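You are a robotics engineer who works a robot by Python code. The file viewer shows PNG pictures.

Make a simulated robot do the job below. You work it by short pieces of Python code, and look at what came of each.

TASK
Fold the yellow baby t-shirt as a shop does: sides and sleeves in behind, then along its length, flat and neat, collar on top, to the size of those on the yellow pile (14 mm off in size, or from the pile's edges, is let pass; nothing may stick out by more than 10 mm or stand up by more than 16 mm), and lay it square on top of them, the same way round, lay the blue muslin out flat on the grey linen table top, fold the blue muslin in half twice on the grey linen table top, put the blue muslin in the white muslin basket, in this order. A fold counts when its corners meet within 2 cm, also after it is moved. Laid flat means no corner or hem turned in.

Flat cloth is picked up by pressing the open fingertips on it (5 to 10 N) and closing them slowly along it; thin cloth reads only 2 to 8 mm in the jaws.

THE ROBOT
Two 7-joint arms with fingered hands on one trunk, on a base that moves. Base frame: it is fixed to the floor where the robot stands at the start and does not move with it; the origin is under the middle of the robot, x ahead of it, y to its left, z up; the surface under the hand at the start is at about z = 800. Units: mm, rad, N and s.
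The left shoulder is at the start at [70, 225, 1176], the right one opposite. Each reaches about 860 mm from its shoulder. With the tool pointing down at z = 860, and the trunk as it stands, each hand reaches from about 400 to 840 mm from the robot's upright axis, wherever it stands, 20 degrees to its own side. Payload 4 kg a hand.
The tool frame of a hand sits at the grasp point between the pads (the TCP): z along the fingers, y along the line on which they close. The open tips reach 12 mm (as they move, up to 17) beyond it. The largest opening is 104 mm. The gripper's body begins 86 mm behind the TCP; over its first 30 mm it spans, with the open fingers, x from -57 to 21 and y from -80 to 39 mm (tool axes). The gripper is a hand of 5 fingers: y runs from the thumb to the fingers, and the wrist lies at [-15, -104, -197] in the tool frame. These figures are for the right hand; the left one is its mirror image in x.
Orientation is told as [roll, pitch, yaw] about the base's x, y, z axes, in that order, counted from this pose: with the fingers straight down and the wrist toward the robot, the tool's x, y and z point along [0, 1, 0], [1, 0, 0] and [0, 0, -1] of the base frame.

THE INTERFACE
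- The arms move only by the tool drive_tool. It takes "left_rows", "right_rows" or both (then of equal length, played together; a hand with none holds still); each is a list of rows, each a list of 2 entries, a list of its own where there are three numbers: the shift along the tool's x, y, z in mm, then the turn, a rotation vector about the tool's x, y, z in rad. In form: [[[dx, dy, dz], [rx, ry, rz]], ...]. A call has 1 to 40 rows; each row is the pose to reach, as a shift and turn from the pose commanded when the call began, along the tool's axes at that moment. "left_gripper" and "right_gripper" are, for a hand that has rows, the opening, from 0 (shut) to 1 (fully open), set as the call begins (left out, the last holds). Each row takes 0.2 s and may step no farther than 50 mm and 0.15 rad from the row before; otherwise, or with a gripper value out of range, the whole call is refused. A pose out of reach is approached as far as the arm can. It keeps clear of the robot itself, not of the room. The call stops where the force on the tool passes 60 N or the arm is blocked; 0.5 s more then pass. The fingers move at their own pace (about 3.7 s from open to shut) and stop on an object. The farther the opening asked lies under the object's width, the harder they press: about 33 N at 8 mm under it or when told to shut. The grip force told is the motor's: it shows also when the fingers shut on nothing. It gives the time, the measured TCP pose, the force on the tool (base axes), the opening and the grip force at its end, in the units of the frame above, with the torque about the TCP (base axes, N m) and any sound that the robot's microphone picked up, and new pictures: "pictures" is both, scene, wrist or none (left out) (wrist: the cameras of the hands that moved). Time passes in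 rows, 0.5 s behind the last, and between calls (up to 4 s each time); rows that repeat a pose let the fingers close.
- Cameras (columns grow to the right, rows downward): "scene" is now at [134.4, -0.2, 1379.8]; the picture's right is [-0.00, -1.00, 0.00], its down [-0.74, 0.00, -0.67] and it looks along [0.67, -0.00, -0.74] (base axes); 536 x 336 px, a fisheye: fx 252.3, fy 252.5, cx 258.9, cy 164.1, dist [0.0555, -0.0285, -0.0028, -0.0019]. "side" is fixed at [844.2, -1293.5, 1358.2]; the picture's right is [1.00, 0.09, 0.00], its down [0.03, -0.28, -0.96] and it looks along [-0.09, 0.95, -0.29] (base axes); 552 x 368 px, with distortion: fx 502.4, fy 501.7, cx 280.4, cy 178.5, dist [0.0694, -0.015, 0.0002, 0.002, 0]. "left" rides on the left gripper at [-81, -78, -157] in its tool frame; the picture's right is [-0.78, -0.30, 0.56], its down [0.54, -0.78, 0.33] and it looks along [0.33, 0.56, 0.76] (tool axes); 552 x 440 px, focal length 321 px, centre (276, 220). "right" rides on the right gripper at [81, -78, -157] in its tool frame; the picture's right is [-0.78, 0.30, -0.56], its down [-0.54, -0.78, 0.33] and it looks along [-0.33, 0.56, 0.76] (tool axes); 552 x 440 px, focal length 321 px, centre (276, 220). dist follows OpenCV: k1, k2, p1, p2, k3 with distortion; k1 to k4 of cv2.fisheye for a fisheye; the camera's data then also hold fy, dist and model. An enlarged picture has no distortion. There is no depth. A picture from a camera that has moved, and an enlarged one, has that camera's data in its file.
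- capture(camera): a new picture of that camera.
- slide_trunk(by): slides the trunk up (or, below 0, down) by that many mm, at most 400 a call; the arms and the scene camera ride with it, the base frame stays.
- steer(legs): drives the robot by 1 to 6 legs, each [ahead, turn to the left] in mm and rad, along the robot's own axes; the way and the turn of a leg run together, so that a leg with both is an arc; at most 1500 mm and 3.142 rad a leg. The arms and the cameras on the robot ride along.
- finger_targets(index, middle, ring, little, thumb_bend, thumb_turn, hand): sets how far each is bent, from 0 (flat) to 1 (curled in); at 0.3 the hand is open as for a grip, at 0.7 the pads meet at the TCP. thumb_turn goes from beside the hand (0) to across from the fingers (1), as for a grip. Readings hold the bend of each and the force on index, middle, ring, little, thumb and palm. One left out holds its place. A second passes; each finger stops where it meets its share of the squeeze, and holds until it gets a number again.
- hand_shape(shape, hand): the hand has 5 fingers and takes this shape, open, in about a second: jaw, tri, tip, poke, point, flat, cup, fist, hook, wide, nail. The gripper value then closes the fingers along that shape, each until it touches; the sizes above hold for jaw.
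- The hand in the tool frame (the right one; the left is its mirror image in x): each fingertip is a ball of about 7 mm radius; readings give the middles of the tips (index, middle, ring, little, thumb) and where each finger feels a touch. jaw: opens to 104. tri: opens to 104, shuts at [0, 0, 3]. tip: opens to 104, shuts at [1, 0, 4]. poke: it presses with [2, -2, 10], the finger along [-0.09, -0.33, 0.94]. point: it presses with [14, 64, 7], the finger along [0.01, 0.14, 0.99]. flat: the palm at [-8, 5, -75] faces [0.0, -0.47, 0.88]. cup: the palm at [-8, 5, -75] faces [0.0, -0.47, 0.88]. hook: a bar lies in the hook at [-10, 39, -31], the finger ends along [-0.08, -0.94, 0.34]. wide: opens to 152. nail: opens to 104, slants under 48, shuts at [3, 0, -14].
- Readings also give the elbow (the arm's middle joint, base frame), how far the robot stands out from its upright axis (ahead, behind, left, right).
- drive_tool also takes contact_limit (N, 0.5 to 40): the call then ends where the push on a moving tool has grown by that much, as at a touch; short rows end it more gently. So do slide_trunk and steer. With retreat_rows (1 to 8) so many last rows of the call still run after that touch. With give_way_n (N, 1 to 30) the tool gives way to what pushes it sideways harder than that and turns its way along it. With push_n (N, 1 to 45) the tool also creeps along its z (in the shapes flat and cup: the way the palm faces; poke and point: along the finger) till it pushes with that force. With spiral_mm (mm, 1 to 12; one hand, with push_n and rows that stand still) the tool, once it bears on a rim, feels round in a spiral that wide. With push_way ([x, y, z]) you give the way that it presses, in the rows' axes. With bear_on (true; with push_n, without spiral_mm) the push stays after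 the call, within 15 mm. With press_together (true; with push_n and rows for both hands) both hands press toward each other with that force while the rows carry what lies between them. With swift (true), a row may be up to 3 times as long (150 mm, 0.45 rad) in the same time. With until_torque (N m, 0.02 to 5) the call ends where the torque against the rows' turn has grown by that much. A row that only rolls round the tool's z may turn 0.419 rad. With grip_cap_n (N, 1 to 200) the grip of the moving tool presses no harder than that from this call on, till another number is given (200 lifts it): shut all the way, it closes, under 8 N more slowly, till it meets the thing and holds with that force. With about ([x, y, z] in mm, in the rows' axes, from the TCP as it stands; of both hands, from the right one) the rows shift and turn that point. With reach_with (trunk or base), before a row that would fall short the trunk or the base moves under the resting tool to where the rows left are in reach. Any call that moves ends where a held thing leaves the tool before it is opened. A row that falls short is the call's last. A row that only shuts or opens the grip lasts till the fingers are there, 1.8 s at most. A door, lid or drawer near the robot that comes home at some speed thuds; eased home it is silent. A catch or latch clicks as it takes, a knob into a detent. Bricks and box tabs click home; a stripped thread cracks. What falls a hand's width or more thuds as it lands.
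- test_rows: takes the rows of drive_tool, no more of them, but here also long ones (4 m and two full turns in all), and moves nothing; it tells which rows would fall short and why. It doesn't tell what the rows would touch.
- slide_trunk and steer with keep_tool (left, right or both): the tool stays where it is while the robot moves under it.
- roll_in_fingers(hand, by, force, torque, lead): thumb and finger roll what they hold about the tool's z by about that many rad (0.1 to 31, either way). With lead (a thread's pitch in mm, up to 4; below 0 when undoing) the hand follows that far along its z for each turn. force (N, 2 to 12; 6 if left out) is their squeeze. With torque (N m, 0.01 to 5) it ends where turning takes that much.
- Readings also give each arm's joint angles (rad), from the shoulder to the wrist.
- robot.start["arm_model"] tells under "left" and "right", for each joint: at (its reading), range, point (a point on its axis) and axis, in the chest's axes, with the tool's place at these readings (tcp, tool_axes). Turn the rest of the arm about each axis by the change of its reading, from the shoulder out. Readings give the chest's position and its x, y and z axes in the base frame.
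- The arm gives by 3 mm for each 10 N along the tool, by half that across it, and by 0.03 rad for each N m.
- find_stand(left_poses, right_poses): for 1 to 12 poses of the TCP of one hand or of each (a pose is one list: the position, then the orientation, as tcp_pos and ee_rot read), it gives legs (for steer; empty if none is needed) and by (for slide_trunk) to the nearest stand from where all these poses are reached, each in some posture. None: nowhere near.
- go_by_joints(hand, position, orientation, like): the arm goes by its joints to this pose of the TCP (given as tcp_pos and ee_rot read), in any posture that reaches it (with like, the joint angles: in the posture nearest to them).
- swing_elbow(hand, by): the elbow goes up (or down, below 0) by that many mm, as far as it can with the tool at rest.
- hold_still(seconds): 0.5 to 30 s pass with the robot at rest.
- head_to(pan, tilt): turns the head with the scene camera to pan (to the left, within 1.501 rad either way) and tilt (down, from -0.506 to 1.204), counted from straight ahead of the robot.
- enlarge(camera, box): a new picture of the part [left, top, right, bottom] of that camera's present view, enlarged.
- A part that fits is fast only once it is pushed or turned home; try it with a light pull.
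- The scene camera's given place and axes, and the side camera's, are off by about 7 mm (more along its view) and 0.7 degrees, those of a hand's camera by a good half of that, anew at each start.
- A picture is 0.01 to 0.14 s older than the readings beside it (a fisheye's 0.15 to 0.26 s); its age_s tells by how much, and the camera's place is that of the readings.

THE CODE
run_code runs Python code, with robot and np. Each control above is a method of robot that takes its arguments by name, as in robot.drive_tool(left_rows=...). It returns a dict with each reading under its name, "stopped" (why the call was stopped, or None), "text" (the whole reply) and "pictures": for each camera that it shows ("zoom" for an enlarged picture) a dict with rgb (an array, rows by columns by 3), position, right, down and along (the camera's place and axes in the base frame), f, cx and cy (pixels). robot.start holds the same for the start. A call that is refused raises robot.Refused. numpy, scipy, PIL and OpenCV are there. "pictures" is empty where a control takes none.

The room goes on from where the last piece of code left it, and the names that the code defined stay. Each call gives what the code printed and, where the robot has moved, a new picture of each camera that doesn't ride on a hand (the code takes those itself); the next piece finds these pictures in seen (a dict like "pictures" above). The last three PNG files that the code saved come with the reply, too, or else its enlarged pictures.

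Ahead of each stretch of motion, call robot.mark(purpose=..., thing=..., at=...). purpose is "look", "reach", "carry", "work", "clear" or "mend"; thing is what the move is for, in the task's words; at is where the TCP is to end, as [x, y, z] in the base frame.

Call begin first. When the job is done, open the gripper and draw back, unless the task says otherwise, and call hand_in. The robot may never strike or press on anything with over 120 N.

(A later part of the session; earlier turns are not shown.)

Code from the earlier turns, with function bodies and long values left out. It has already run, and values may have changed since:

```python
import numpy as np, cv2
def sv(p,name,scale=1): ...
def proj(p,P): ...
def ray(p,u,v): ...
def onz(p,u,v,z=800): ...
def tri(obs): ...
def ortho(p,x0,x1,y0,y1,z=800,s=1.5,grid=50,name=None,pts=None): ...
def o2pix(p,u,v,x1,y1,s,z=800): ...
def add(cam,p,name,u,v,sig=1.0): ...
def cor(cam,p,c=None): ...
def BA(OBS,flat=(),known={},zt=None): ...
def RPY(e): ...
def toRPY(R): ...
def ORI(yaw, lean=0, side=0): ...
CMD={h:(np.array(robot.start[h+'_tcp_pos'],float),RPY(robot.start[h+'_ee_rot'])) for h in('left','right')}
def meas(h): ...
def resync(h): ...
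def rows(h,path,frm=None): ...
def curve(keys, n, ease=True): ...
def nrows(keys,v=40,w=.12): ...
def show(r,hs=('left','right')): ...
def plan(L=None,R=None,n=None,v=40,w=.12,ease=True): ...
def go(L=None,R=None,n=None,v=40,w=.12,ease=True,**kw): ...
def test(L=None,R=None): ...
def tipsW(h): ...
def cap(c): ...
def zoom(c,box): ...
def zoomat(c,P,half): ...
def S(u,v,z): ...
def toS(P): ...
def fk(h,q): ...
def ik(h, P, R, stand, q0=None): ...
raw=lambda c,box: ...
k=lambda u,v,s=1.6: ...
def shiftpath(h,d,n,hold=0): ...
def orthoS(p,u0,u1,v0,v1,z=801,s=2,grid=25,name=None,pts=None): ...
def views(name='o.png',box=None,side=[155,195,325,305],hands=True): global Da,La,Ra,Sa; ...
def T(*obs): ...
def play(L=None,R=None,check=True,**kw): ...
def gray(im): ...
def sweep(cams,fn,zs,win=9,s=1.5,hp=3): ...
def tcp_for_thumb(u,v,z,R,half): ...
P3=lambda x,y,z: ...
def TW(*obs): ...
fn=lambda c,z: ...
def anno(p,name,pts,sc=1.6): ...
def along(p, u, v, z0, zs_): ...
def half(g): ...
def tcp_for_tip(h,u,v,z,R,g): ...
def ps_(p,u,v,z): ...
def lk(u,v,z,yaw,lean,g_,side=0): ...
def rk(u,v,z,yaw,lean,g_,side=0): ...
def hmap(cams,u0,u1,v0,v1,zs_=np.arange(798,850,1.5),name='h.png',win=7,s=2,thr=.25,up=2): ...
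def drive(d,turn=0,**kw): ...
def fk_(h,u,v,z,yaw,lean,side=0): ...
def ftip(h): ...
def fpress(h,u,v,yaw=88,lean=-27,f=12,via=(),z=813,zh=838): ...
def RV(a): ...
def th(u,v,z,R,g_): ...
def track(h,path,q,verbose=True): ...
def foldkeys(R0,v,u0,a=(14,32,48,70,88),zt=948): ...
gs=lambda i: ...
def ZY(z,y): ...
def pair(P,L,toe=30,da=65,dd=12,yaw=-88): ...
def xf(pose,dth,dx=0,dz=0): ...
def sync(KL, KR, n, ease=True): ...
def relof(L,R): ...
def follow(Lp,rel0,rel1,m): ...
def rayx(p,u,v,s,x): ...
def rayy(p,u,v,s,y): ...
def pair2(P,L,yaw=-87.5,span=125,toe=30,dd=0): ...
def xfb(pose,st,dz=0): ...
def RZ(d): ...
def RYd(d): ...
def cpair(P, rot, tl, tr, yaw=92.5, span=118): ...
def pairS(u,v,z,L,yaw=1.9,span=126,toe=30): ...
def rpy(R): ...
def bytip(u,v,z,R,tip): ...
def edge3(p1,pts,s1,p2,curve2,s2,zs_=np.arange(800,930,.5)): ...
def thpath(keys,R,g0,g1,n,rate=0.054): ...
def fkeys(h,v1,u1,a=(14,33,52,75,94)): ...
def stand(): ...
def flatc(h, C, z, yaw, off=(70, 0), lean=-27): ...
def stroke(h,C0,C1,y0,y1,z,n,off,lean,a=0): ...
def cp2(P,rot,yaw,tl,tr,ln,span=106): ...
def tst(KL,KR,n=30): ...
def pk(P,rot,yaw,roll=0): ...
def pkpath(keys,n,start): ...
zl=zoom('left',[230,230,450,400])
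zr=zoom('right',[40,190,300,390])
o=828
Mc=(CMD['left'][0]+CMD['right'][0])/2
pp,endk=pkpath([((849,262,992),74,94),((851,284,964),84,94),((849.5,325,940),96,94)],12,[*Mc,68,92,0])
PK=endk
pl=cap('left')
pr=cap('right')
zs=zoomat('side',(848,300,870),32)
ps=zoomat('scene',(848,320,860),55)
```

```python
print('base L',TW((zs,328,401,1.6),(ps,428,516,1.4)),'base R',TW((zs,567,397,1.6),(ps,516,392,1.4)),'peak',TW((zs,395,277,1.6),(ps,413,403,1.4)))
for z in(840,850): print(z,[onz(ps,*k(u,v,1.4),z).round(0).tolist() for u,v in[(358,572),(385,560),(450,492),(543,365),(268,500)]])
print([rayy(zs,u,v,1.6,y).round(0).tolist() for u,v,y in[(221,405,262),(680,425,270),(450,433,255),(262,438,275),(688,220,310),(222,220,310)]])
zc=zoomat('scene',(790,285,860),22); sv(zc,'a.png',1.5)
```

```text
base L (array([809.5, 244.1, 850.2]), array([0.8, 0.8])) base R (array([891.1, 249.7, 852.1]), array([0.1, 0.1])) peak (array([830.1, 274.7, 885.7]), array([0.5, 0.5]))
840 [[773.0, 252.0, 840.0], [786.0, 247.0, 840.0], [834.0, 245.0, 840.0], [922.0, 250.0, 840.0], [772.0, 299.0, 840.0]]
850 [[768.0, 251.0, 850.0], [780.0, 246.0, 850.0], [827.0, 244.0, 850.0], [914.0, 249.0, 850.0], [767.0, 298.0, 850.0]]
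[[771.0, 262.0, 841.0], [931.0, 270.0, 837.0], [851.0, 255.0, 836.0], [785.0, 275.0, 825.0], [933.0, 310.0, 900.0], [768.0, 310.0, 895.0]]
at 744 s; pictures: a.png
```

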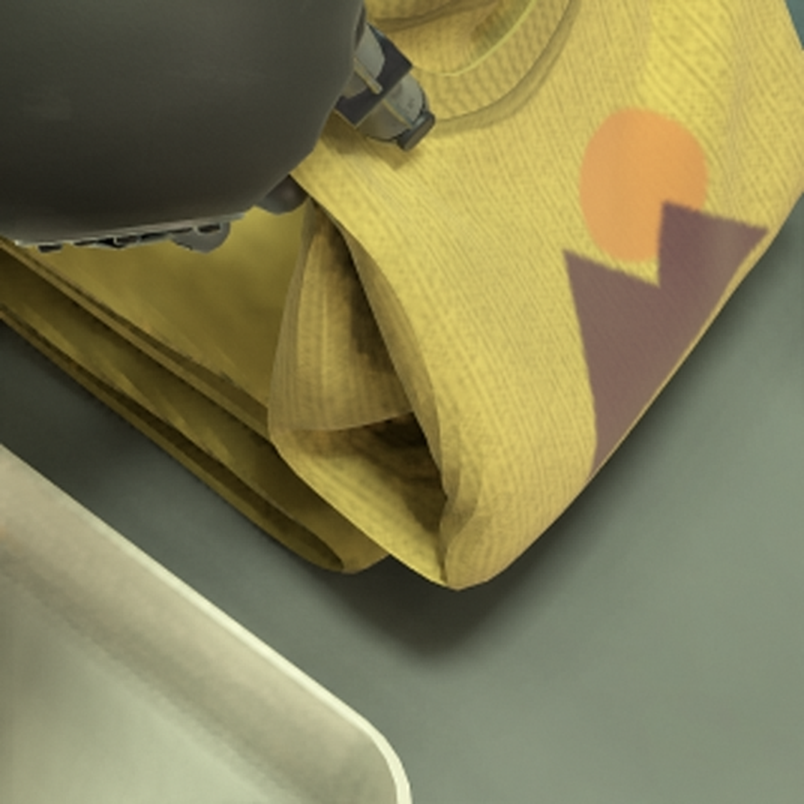

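```python
pp,endk=pkpath([((848,358,917),103,93.5),((846.5,381,893),109,93),((846,391,877),112,93)],10,PK)
robot.mark(purpose='carry',thing='folded yellow baby t-shirt onto the yellow pile',at=pp['L'][-1][0].tolist())
r=play(**pp); PK=endk
pl=cap('left'); pr=cap('right'); sv(np.hstack([pl['rgb'],pr['rgb']]),'a.png',1.5)
zs=zoomat('side',(848,320,855),32); sv(zs,'c.png',1.6)
ps=zoomat('scene',(840,330,850),45); sv(ps,'b.png',1.4)
print(tipsW('left').round(0),tipsW('right').round(0))
```

```text
t 746.1 stopped None
  left [793.8, 391.3, 880.8] [-0.73  0.69  1.35] F [-1.6, -1.0, 2.0] w 0.0 g 16.5 ff [0.0, 0.0, 0.0, 0.0, 0.0, 0.1]
  right [897.8, 392.3, 872.4] [0.28 0.76 1.73] F [2.3, 0.8, 1.6] w 0.0 g 16.5 ff [0.1, 0.0, 0.0, 0.1, 0.0, 0.0]
[[799. 393. 875.]
 [790. 390. 867.]
 [772. 384. 865.]
 [752. 389. 864.]
 [793. 380. 884.]] [[890. 393. 867.]
 [907. 392. 864.]
 [924. 391. 866.]
 [942. 401. 873.]
 [899. 381. 878.]]
at 746 s; pictures: scene, side, a.png, c.png, b.png
```

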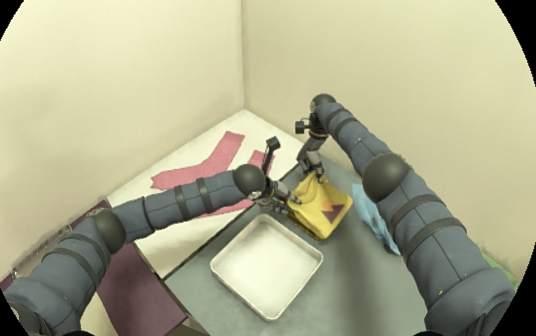

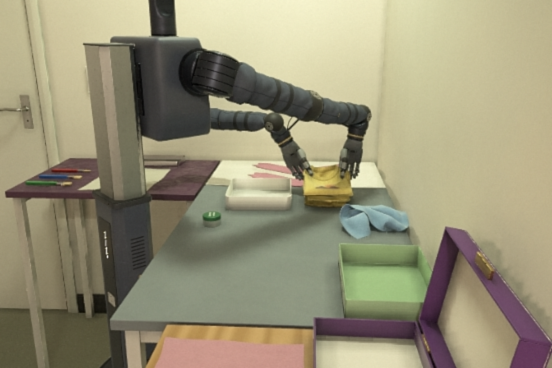

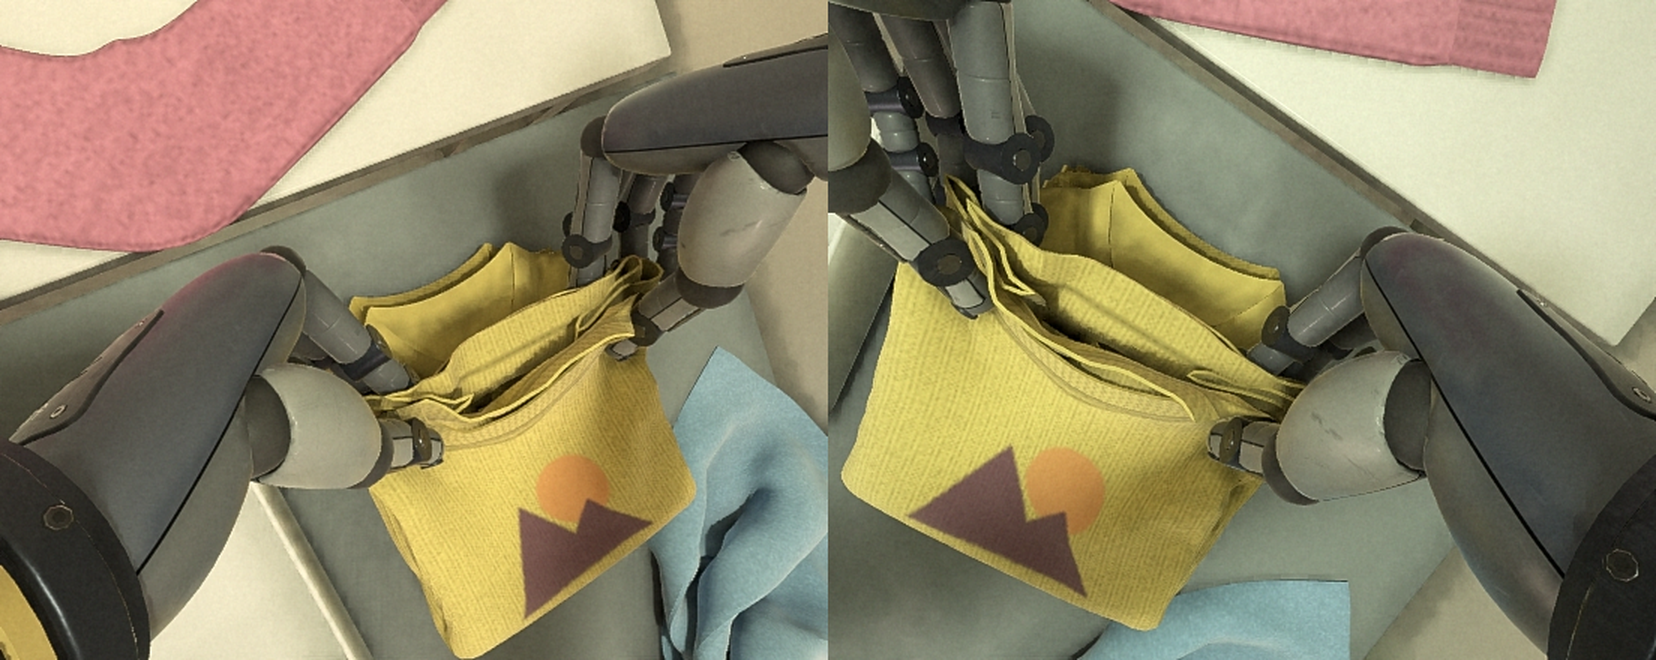

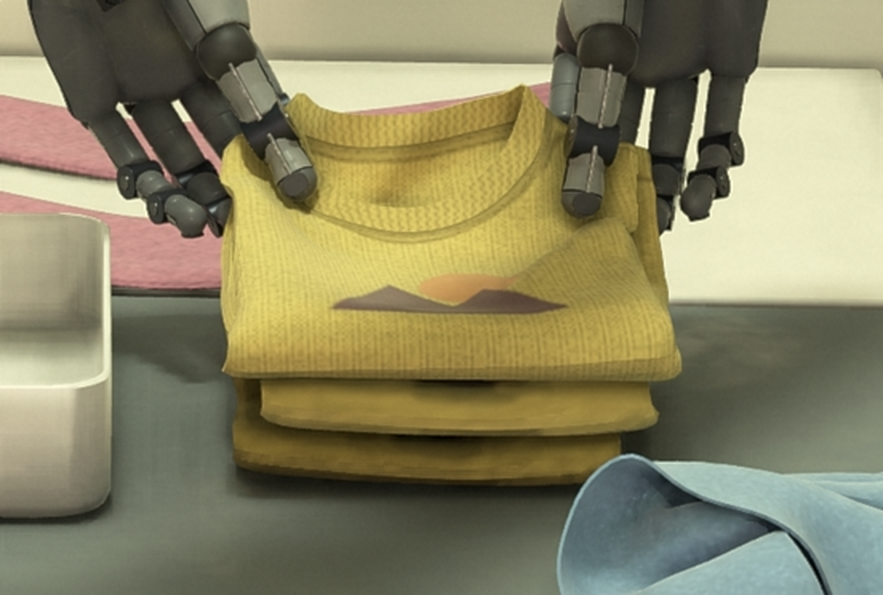

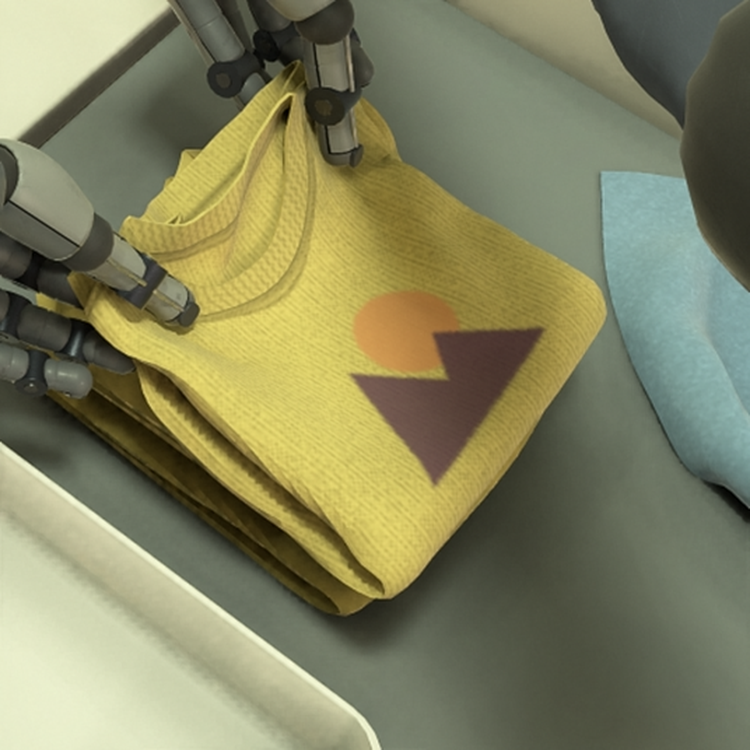

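```python
o=828
print('base L',TW((pl,526,620,1.5),(pr,907-o,516,1.5)),'base R',TW((pl,654,521,1.5),(pr,1086-o,599,1.5)),'peak',TW((pl,520,508,1.5),(pr,1013-o,445,1.5)))
print('scene',TW((zs,330,308,1.6),(ps,436,487,1.4)),TW((zs,568,308,1.6),(ps,546,327,1.4)))
print('fold L cam',[onz(pl,*k(u,v,1.5),854).round(0).tolist() for u,v in[(472,657),(540,618),(620,563),(690,510)]])
print('fold R cam',[onz(pr,*k(u-o,v,1.5),854).round(0).tolist() for u,v in[(852,497),(930,537),(1040,590),(1140,629)]])
print('fold scene',[onz(ps,*k(u,v,1.4),850).round(0).tolist() for u,v in[(395,597),(450,535),(525,440),(604,320)]])
print([rayy(zs,u,v,1.6,y).round(0).tolist() for u,v,y in[(222,365,270),(681,365,275),(450,380,262),(262,410,275),(659,415,280),(224,260,340),(668,280,340),(450,312,290)]])
```

```text
base L (array([808.8, 271.7, 867.3]), array([0.3, 0.3])) base R (array([891.3, 280.7, 868.5]), array([0.4, 0.4])) peak (array([828.4, 319.7, 860.3]), array([0.5, 0.5]))
scene (array([808.1, 272.4, 864.3]), array([0.4, 0.4])) (array([891.7, 280.9, 864.6]), array([0.1, 0.1]))
fold L cam [[780.0, 258.0, 854.0], [819.0, 256.0, 854.0], [873.0, 258.0, 854.0], [925.0, 263.0, 854.0]]
fold R cam [[781.0, 255.0, 854.0], [819.0, 256.0, 854.0], [874.0, 259.0, 854.0], [924.0, 267.0, 854.0]]
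fold scene [[771.0, 261.0, 850.0], [804.0, 260.0, 850.0], [855.0, 262.0, 850.0], [921.0, 269.0, 850.0]]
[[771.0, 270.0, 843.0], [931.0, 275.0, 847.0], [851.0, 262.0, 843.0], [785.0, 275.0, 825.0], [925.0, 280.0, 826.0], [768.0, 340.0, 860.0], [929.0, 340.0, 858.0], [850.0, 290.0, 859.0]]
at 746 s; pictures: none, as the robot has not moved
```

```python
pp,endk=pkpath([((846.5,378,900),108,93),((848,345,945),98,93),((846,300,995),82,92.5),((836,250,1020),68,92)],14,PK)
robot.mark(purpose='mend',thing='folded yellow baby t-shirt (too wide), back to the table',at=pp['L'][-1][0].tolist())
r=play(**pp); PK=endk
r=drive(-280,-0.805); show(r)
zs=zoomat('side',(548,-255,960),70); sv(zs,'c.png',1.6)
print((CMD['left'][0]+CMD['right'][0])/2)
```

```text
t 750.0 stopped None
  left [784.3, 246.3, 1024.4] [-0.54 -0.05  1.4 ] F [0.7, 0.0, 2.0] w 0.0 g 16.0 ff [0.1, 0.0, 0.1, 0.0, 0.0, 0.1]
  right [887.3, 253.5, 1016.1] [ 0.2  -0.    1.69] F [0.6, 0.6, -0.3] w 0.0 g 15.6 ff [0.1, 0.1, 0.0, 0.1, 0.0, 0.0]
base [98.4, -12.9, -0.005] None
t 753.1 stopped None
  left [508.1, -221.8, 1024.5] [-0.54 -0.06  0.59] F [-0.1, -0.3, 1.5] w 0.0 g 15.9 ff [0.0, 0.0, 0.0, 0.0, 0.1, 0.0]
  right [585.5, -291.0, 1016.1] [ 0.2  -0.01  0.88] F [0.3, 0.9, 0.3] w 0.0 g 16.0 ff [0.0, 0.0, 0.0, 0.0, 0.1, 0.0]
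[ 546.8 -256.4 1020.3]
at 753 s; pictures: scene, side, c.png
```

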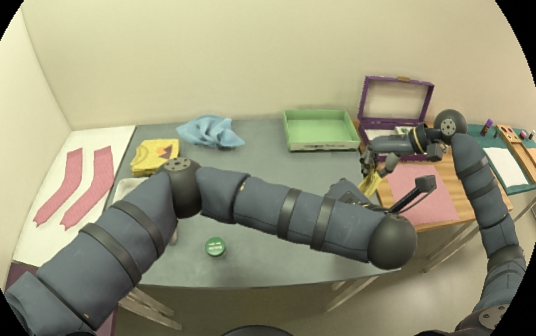

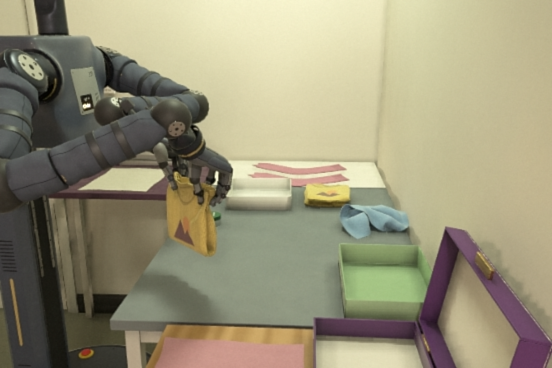

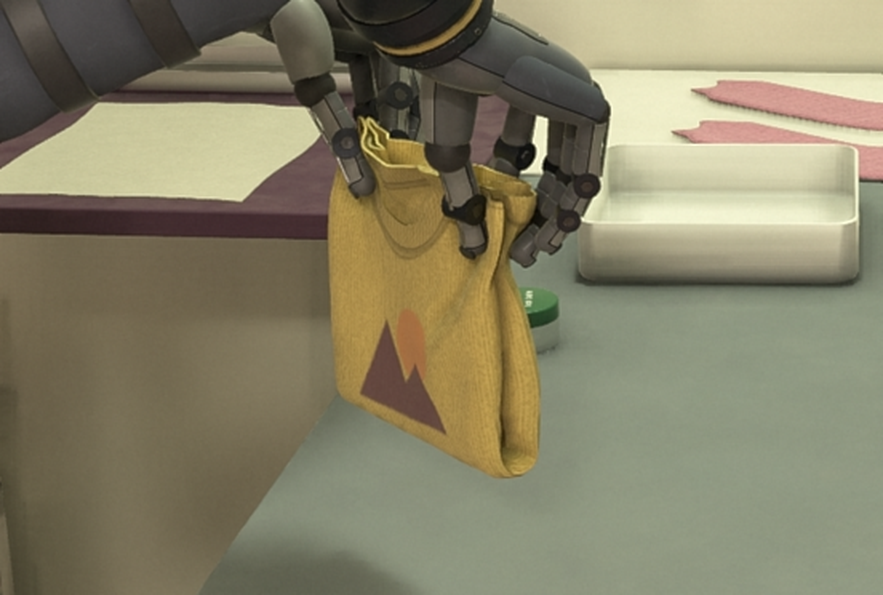

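```python
Mc=(CMD['left'][0]+CMD['right'][0])/2
pp,endk=pkpath([((565,-190,1000),66,30),(S(85,5,950),56,8),(S(20,15,900),38,2),(S(-35,20,852),16,1.9),(S(-68,20,815),0,1.9)],28,[*Mc,68,45.7,0])
robot.mark(purpose='mend',thing='folded yellow baby t-shirt, lay at the table edge',at=pp['L'][-1][0].tolist())
r=play(**pp); PK=endk
zs=zoomat('side',S(-20,20,810),45); sv(zs,'c.png',1.6)
ps=zoomat('scene',S(-20,20,810),60); orthoS(ps,-140,110,-100,150,z=815,s=3,name='b.png')
zl=zoom('left',[220,130,500,360]); zr=zoom('right',[52,130,332,360]); sv(np.hstack([zl['rgb'],zr['rgb']]),'a.png',1.6)
for h in('left','right'):
    t=tipsW(h); print(h,np.c_[toS(t),t[:,2]].round(0))
```

```text
t 760.8 stopped None
  left [382.5, -32.6, 814.5] [ 0.01 -1.18 -0.56] F [-0.9, -1.8, 4.7] w 0.0 g 15.6 ff [0.0, 0.0, 0.0, 0.1, 0.0, 0.0]
  right [394.4, -136.2, 815.2] [-0.01 -1.19  0.26] F [0.5, -1.9, 0.1] w 0.0 g 16.7 ff [0.0, 0.2, 0.0, 0.0, 0.0, 0.0]
left [[-67.  69. 819.]
 [-59.  78. 818.]
 [-55.  95. 815.]
 [-56. 114. 821.]
 [-71.  73. 803.]]
right [[-57. -23. 819.]
 [-53. -39. 820.]
 [-57. -57. 815.]
 [-66. -75. 821.]
 [-64. -33. 805.]]
at 761 s; pictures: scene, side, c.png, b.png, a.png
```

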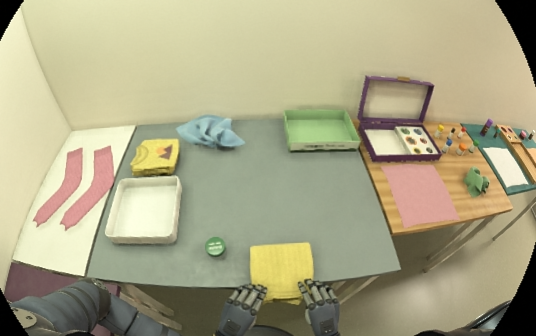

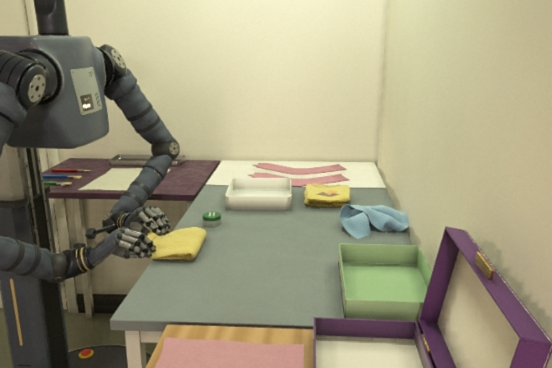

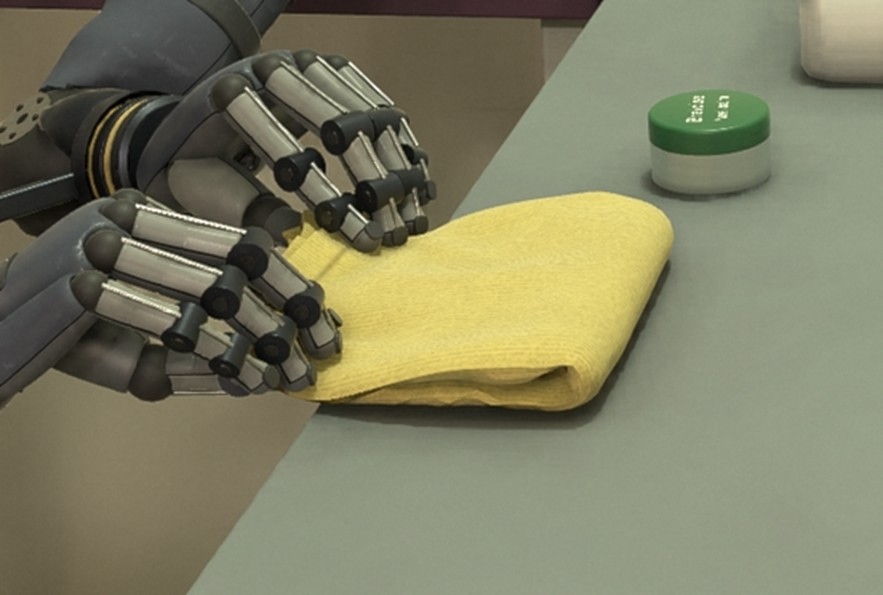

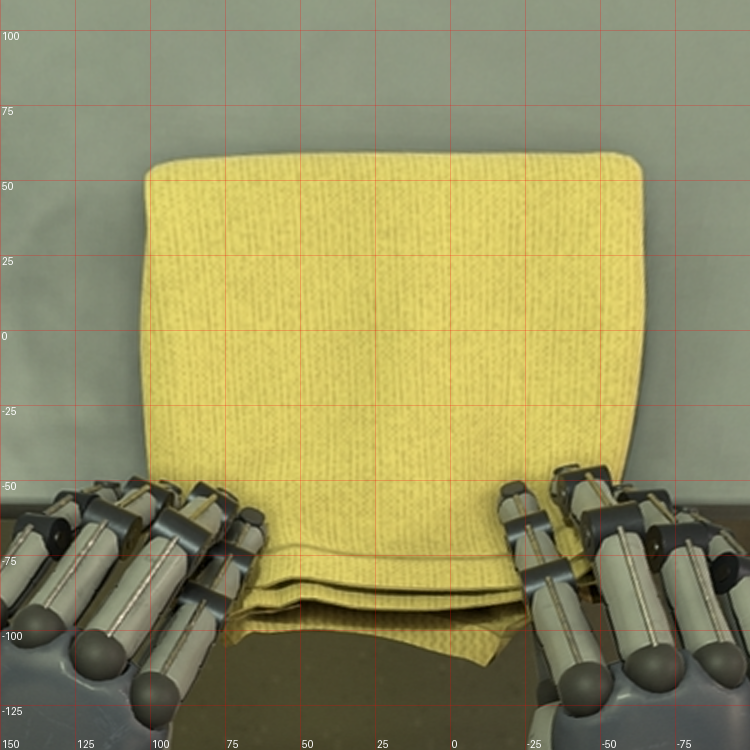

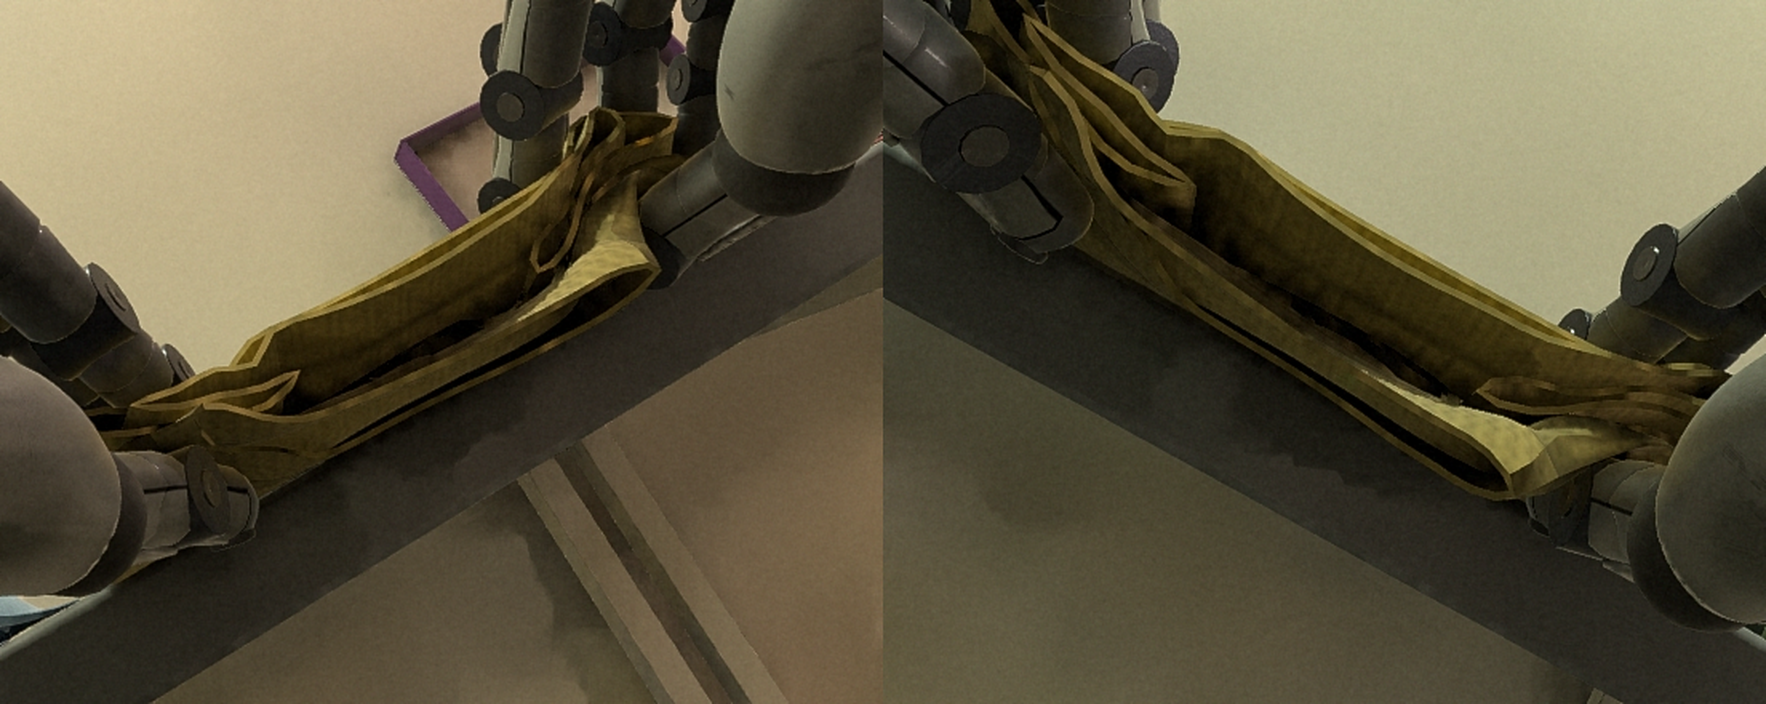

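```python
robot.mark(purpose='mend',thing='folded yellow baby t-shirt, let go at the table edge',at=S(-115,80,805).tolist())
r=play(L=shiftpath('left',[0,0,0],3),R=shiftpath('right',[0,0,0],3),lg=.25,rg=.25)
g=.65
RL5=ORI(1.9-26,-62); RR5=ORI(1.9+26,-62)
KL=[(CMD['left'][0]+[-3,0,-12],CMD['left'][1]),th(-95,85,757,RL5,g),th(-128,90,772,RL5,g)]
KR=[(CMD['right'][0]+[-3,0,-12],CMD['right'][1]),th(-92,-42,757,RR5,g),th(-128,-50,772,RR5,g)]
r=play(**sync(KL,KR,10),lg=g,rg=g)
zs=zoomat('side',S(-50,20,800),35); sv(zs,'c.png',1.6)
ps=zoomat('scene',S(-20,20,810),60); orthoS(ps,-140,110,-100,150,z=815,s=3,name='b.png')
zl=zoom('left',[220,130,500,360]); zr=zoom('right',[52,130,332,360]); sv(np.hstack([zl['rgb'],zr['rgb']]),'a.png',1.6)
```

```text
t 762.5 stopped None
  left [382.6, -32.4, 814.3] [ 0.   -1.18 -0.56] F [-0.7, -1.5, 3.2] w 26.2 g 0.1 ff [0.1, 0.0, 0.1, 0.1, 0.1, 0.0]
  right [394.4, -136.2, 814.9] [-0.01 -1.19  0.26] F [0.0, -1.8, -1.6] w 27.6 g 0.0 ff [0.1, 0.1, 0.0, 0.0, 0.1, 0.0]
t 765.0 stopped None
  left [341.9, -23.5, 809.6] [ 0.   -1.08 -0.43] F [-0.1, -1.1, 0.9] w 67.5 g 0.0 ff [0.1, 0.0, 0.0, 0.1, 0.0, 0.1]
  right [345.0, -149.5, 809.7] [-0.01 -1.08  0.49] F [0.3, -1.2, -1.1] w 66.1 g 0.2 ff [0.0, 0.1, 0.0, 0.0, 0.1, 0.0]
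at 765 s; pictures: scene, side, c.png, b.png, a.png
```

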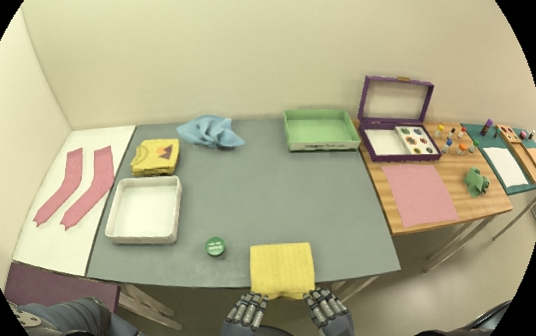

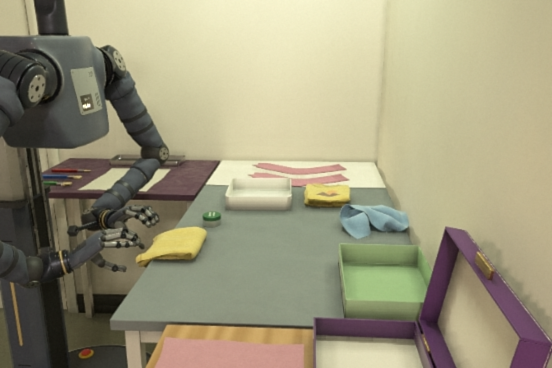

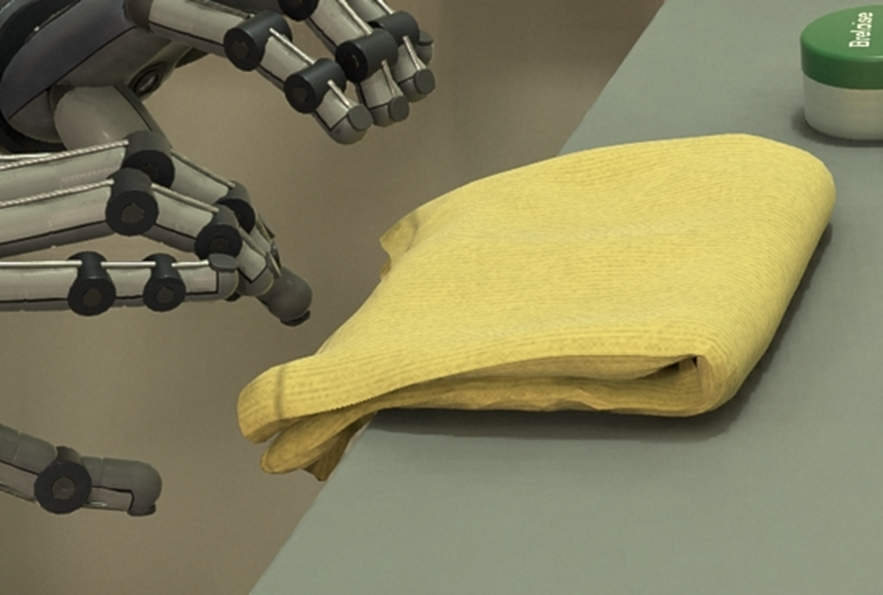

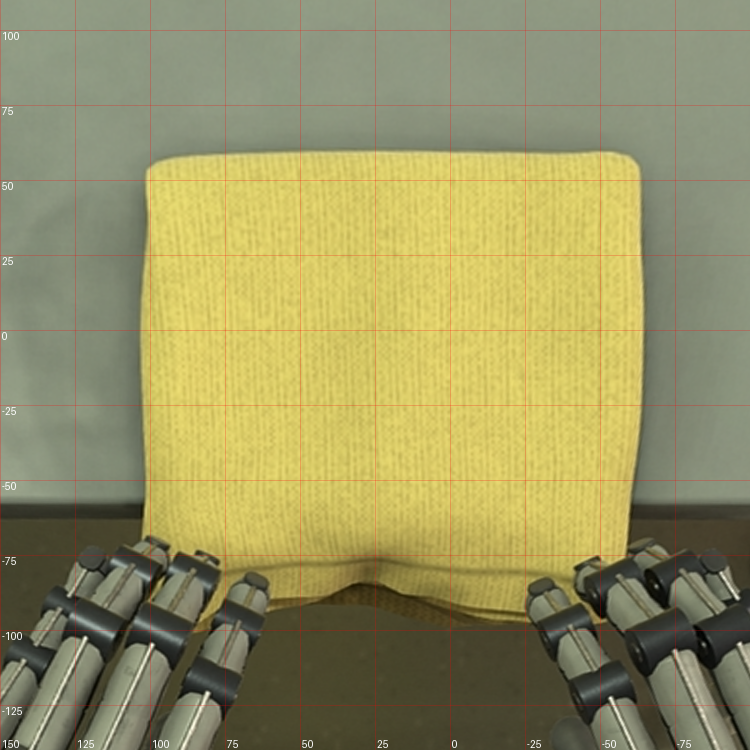

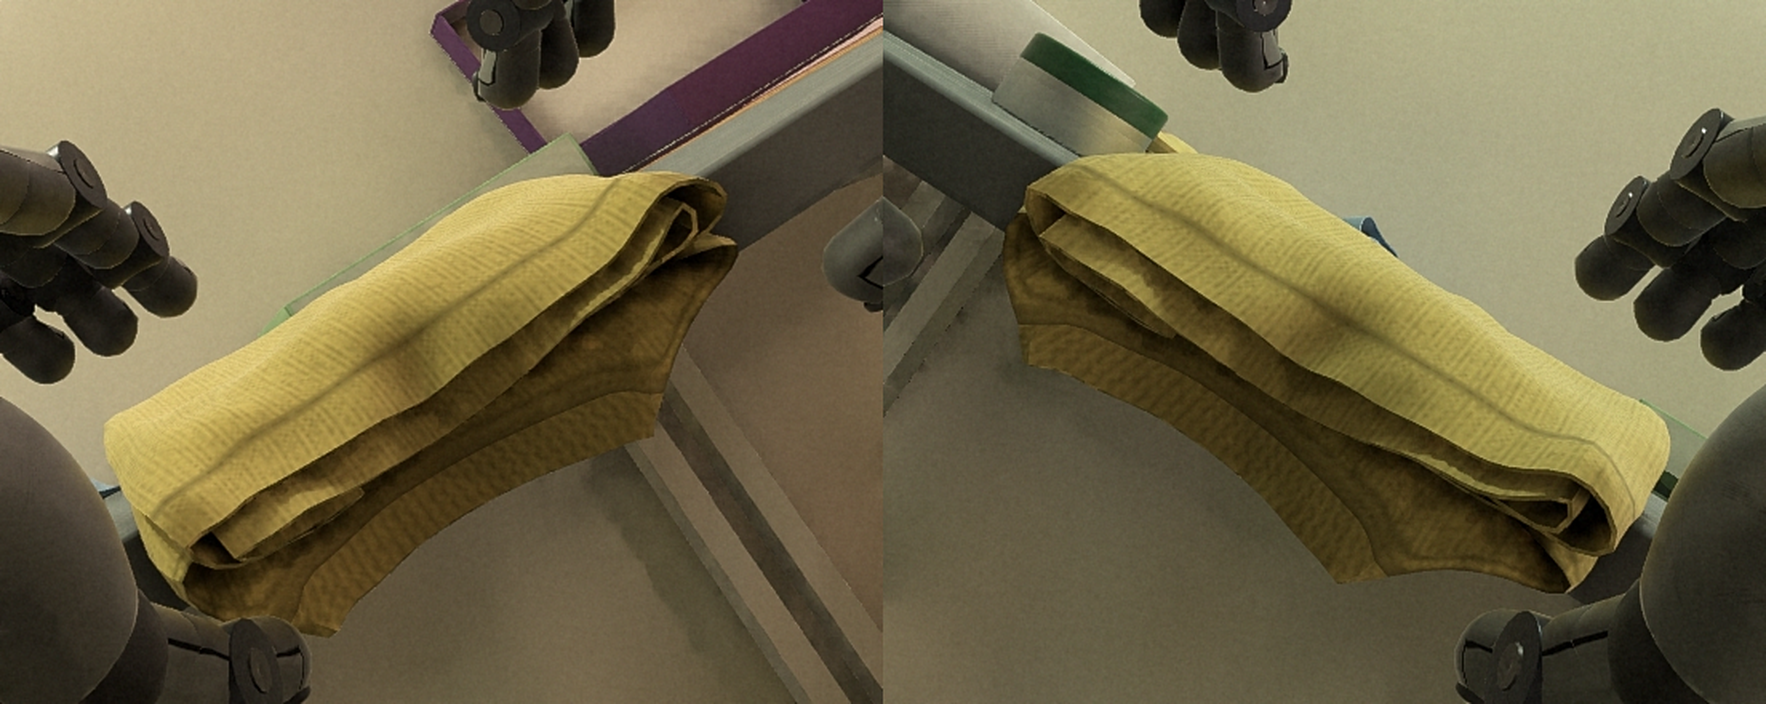

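```python
o=883
for nm,a,b in(('collar L',(333,636),(1027,365)),('collar R',(653,437),(1338,582)),('seam L',(298,620),(1017,325)),('seam R',(662,395),(1385,575)),('sh R',(737,248),(1568,593)),('hem R low',(724,205),(1612,550)),('innerR',(693,213),(1570,526)),('innerL',(236,560),(1040,237)),('hem L',(188,548),(1030,187)),('flapL',(362,490),(1172,337)),('flapR',(628,290),(1463,482))):
    print(nm,T((zl,*a,1.6),(zr,b[0]-o,b[1],1.6)))
edge3(zl,[(190,560),(205,568),(235,568),(280,553),(330,522)],1.6,zr,[(1027-o,195),(1028-o,225),(1055-o,262),(1100-o,292),(1150-o,328),(1172-o,337)],1.6,np.arange(750,830,.5))
edge3(zl,[(718,225),(690,243),(660,265)],1.6,zr,[(1610-o,553),(1570-o,545),(1530-o,522),(1480-o,495)],1.6,np.arange(750,830,.5))
```

```text
collar L (array([-83.7,  75.3, 757.1]), array([0.3, 0.3]))
collar R (array([-84.2, -12.9, 755.2]), array([0.7, 0.7]))
seam L (array([-88.1,  80.3, 764.7]), array([0.1, 0.1]))
seam R (array([-83.6, -20.8, 761.8]), array([0.6, 0.6]))
sh R (array([-85.2, -57. , 780.6]), array([0.1, 0.1]))
hem R low (array([-85.8, -60.4, 792.1]), array([1.4, 1.4]))
innerR (array([-90.3, -49.9, 793.5]), array([0., 0.]))
innerL (array([-92.8,  85.2, 784. ]), array([0.4, 0.4]))
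hem L (array([-95.1,  92.8, 792.1]), array([0.6, 0.6]))
flapL (array([-80.7,  51.6, 779.9]), array([0.1, 0.1]))
flapR (array([-90.5, -25.3, 787.9]), array([1.2, 1.2]))
(190, 560) [-90.  94. 788.] 1.0
(205, 568) [-87.  92. 785.] 2.3
(235, 568) [-84.  86. 781.] 0.3
(280, 553) [-45.  74. 772.] 2.4
(330, 522) [-73.  61. 776.] 3.4
(718, 225) [-121.  -34.  792.] 2.7
(690, 243) [-113.  -32.  790.] 2.4
(660, 265) [-99. -31. 788.] 3.8
at 765 s; pictures: none, as the robot has not moved
```

```python
g=.65
KL=[th(-102,80,766,RL5,g),th(-75,70,766,RL5,g)]
KR=[th(-102,-45,774,RR5,g),th(-76,-35,774,RR5,g)]
robot.mark(purpose='mend',thing='yellow baby t-shirt hem corners',at=KL[-1][0].tolist())
r=play(**sync(KL,KR,6))
zs=zoomat('side',S(-50,20,800),35); sv(zs,'c.png',1.6)
zl=zoom('left',[220,150,500,380]); zr=zoom('right',[52,150,332,380]); sv(np.hstack([zl['rgb'],zr['rgb']]),'a.png',1.6)
for h in('left','right'):
    t=tipsW(h); print(h,np.c_[toS(t),t[:,2]].round(0))
```

```text
t 766.6 stopped None
  left [395.5, -41.5, 803.2] [ 0.   -1.09 -0.43] F [-2.1, -0.4, 2.4] w 67.5 g 0.0 ff [0.0, 0.1, 0.1, 0.0, 0.0, 0.0]
  right [396.8, -132.9, 811.6] [-0.01 -1.08  0.49] F [-0.5, -0.4, -2.3] w 66.1 g 0.1 ff [0.0, 0.0, 0.0, 0.0, 0.0, 0.0]
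left [[-42.  48. 837.]
 [-34.  63. 838.]
 [-30.  79. 840.]
 [-33.  97. 845.]
 [-74.  71. 764.]]
right [[-43. -12. 846.]
 [-35. -27. 846.]
 [-30. -45. 848.]
 [-35. -61. 854.]
 [-75. -35. 773.]]
at 767 s; pictures: scene, side, c.png, a.png
```

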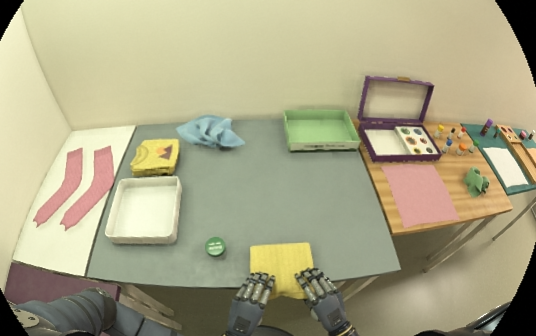

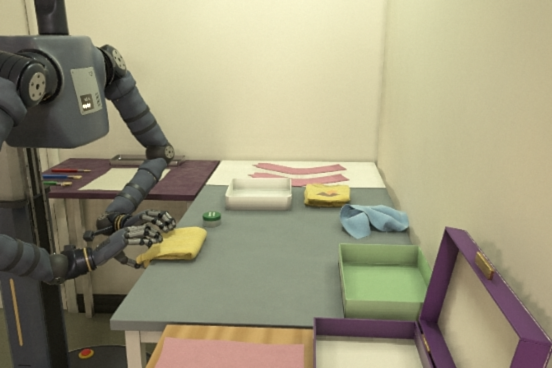

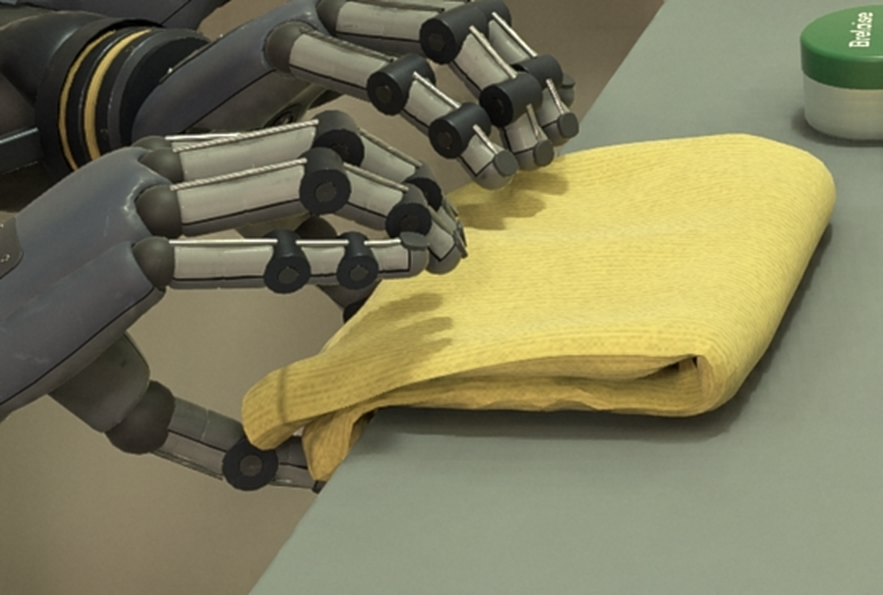

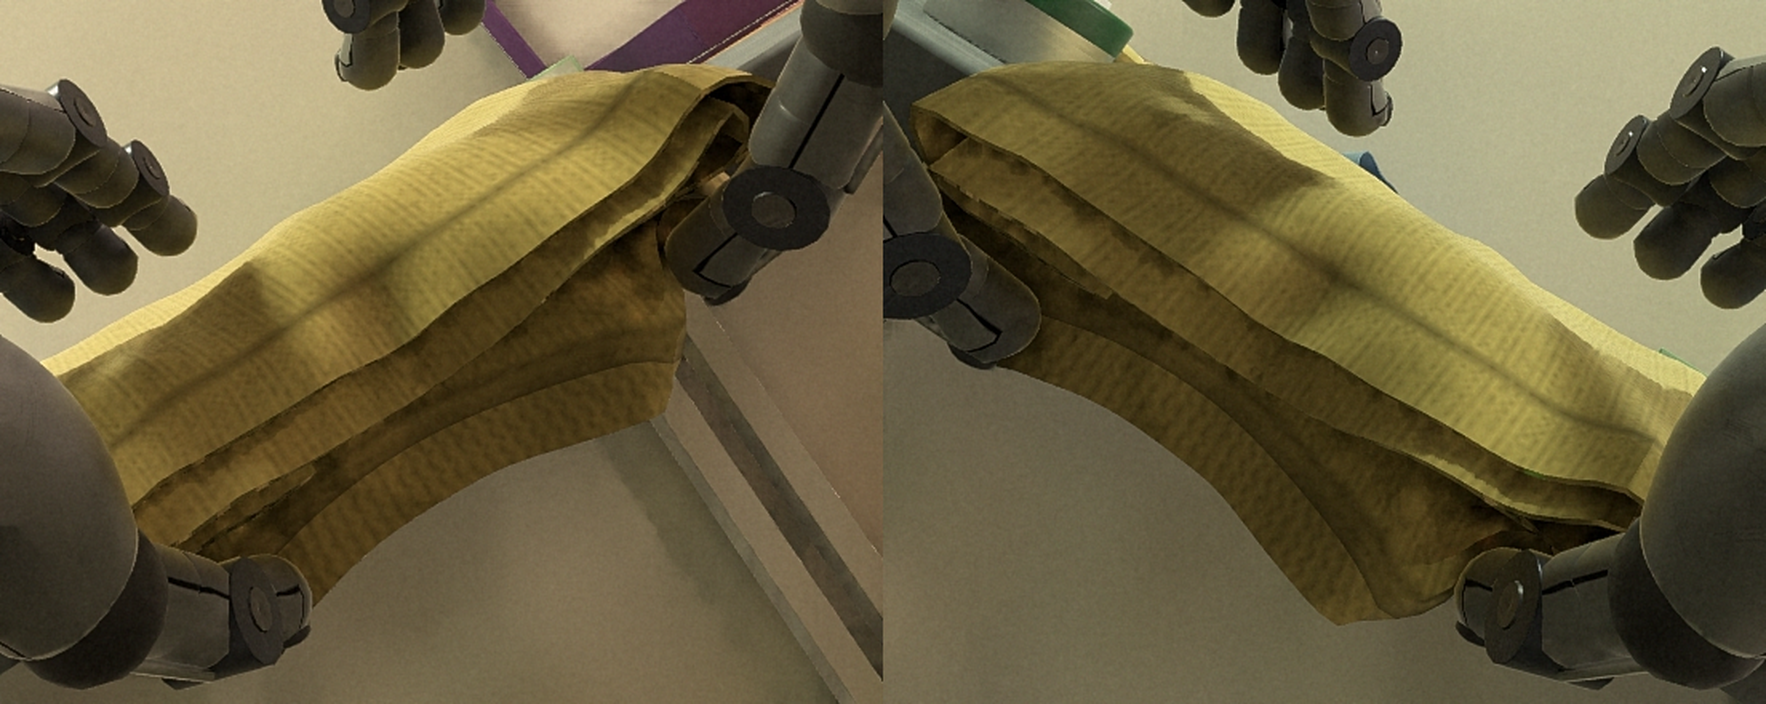

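```python
PL=thpath([(-75,70,766),(-81,71,782),(-82,72,800),(-78,72,818)],RL5,.65,.35,9,rate=.045)
PR=thpath([(-76,-35,774),(-80,-36,788),(-80,-37,804),(-75,-38,819)],RR5,.65,.35,9,rate=.045)
r=play(L=PL,R=PR,lg=.35,rg=.35)
zs=zoomat('side',S(-50,20,810),35); sv(zs,'c.png',1.6)
zl=zoom('left',[220,150,500,380]); zr=zoom('right',[52,150,332,380]); sv(np.hstack([zl['rgb'],zr['rgb']]),'a.png',1.6)
for h in('left','right'):
    t=tipsW(h); print(h,np.c_[toS(t),t[:,2]].round(0))
```

```text
t 768.7 stopped None
  left [386.1, -36.3, 841.6] [ 0.01 -1.08 -0.43] F [-1.3, -1.0, 1.7] w 36.0 g 0.0 ff [0.0, 0.0, 0.0, 0.1, 0.0, 0.1]
  right [391.6, -139.4, 842.8] [-0.01 -1.08  0.5 ] F [0.0, -1.0, -0.8] w 35.3 g 0.0 ff [0.1, 0.0, 0.0, 0.0, 0.0, 0.0]
left [[-57.  58. 862.]
 [-49.  73. 863.]
 [-46.  88. 865.]
 [-48. 106. 871.]
 [-77.  74. 817.]]
right [[-55. -21. 863.]
 [-48. -38. 863.]
 [-43. -53. 866.]
 [-46. -72. 872.]
 [-75. -38. 819.]]
at 770 s; pictures: scene, side, c.png, a.png
```

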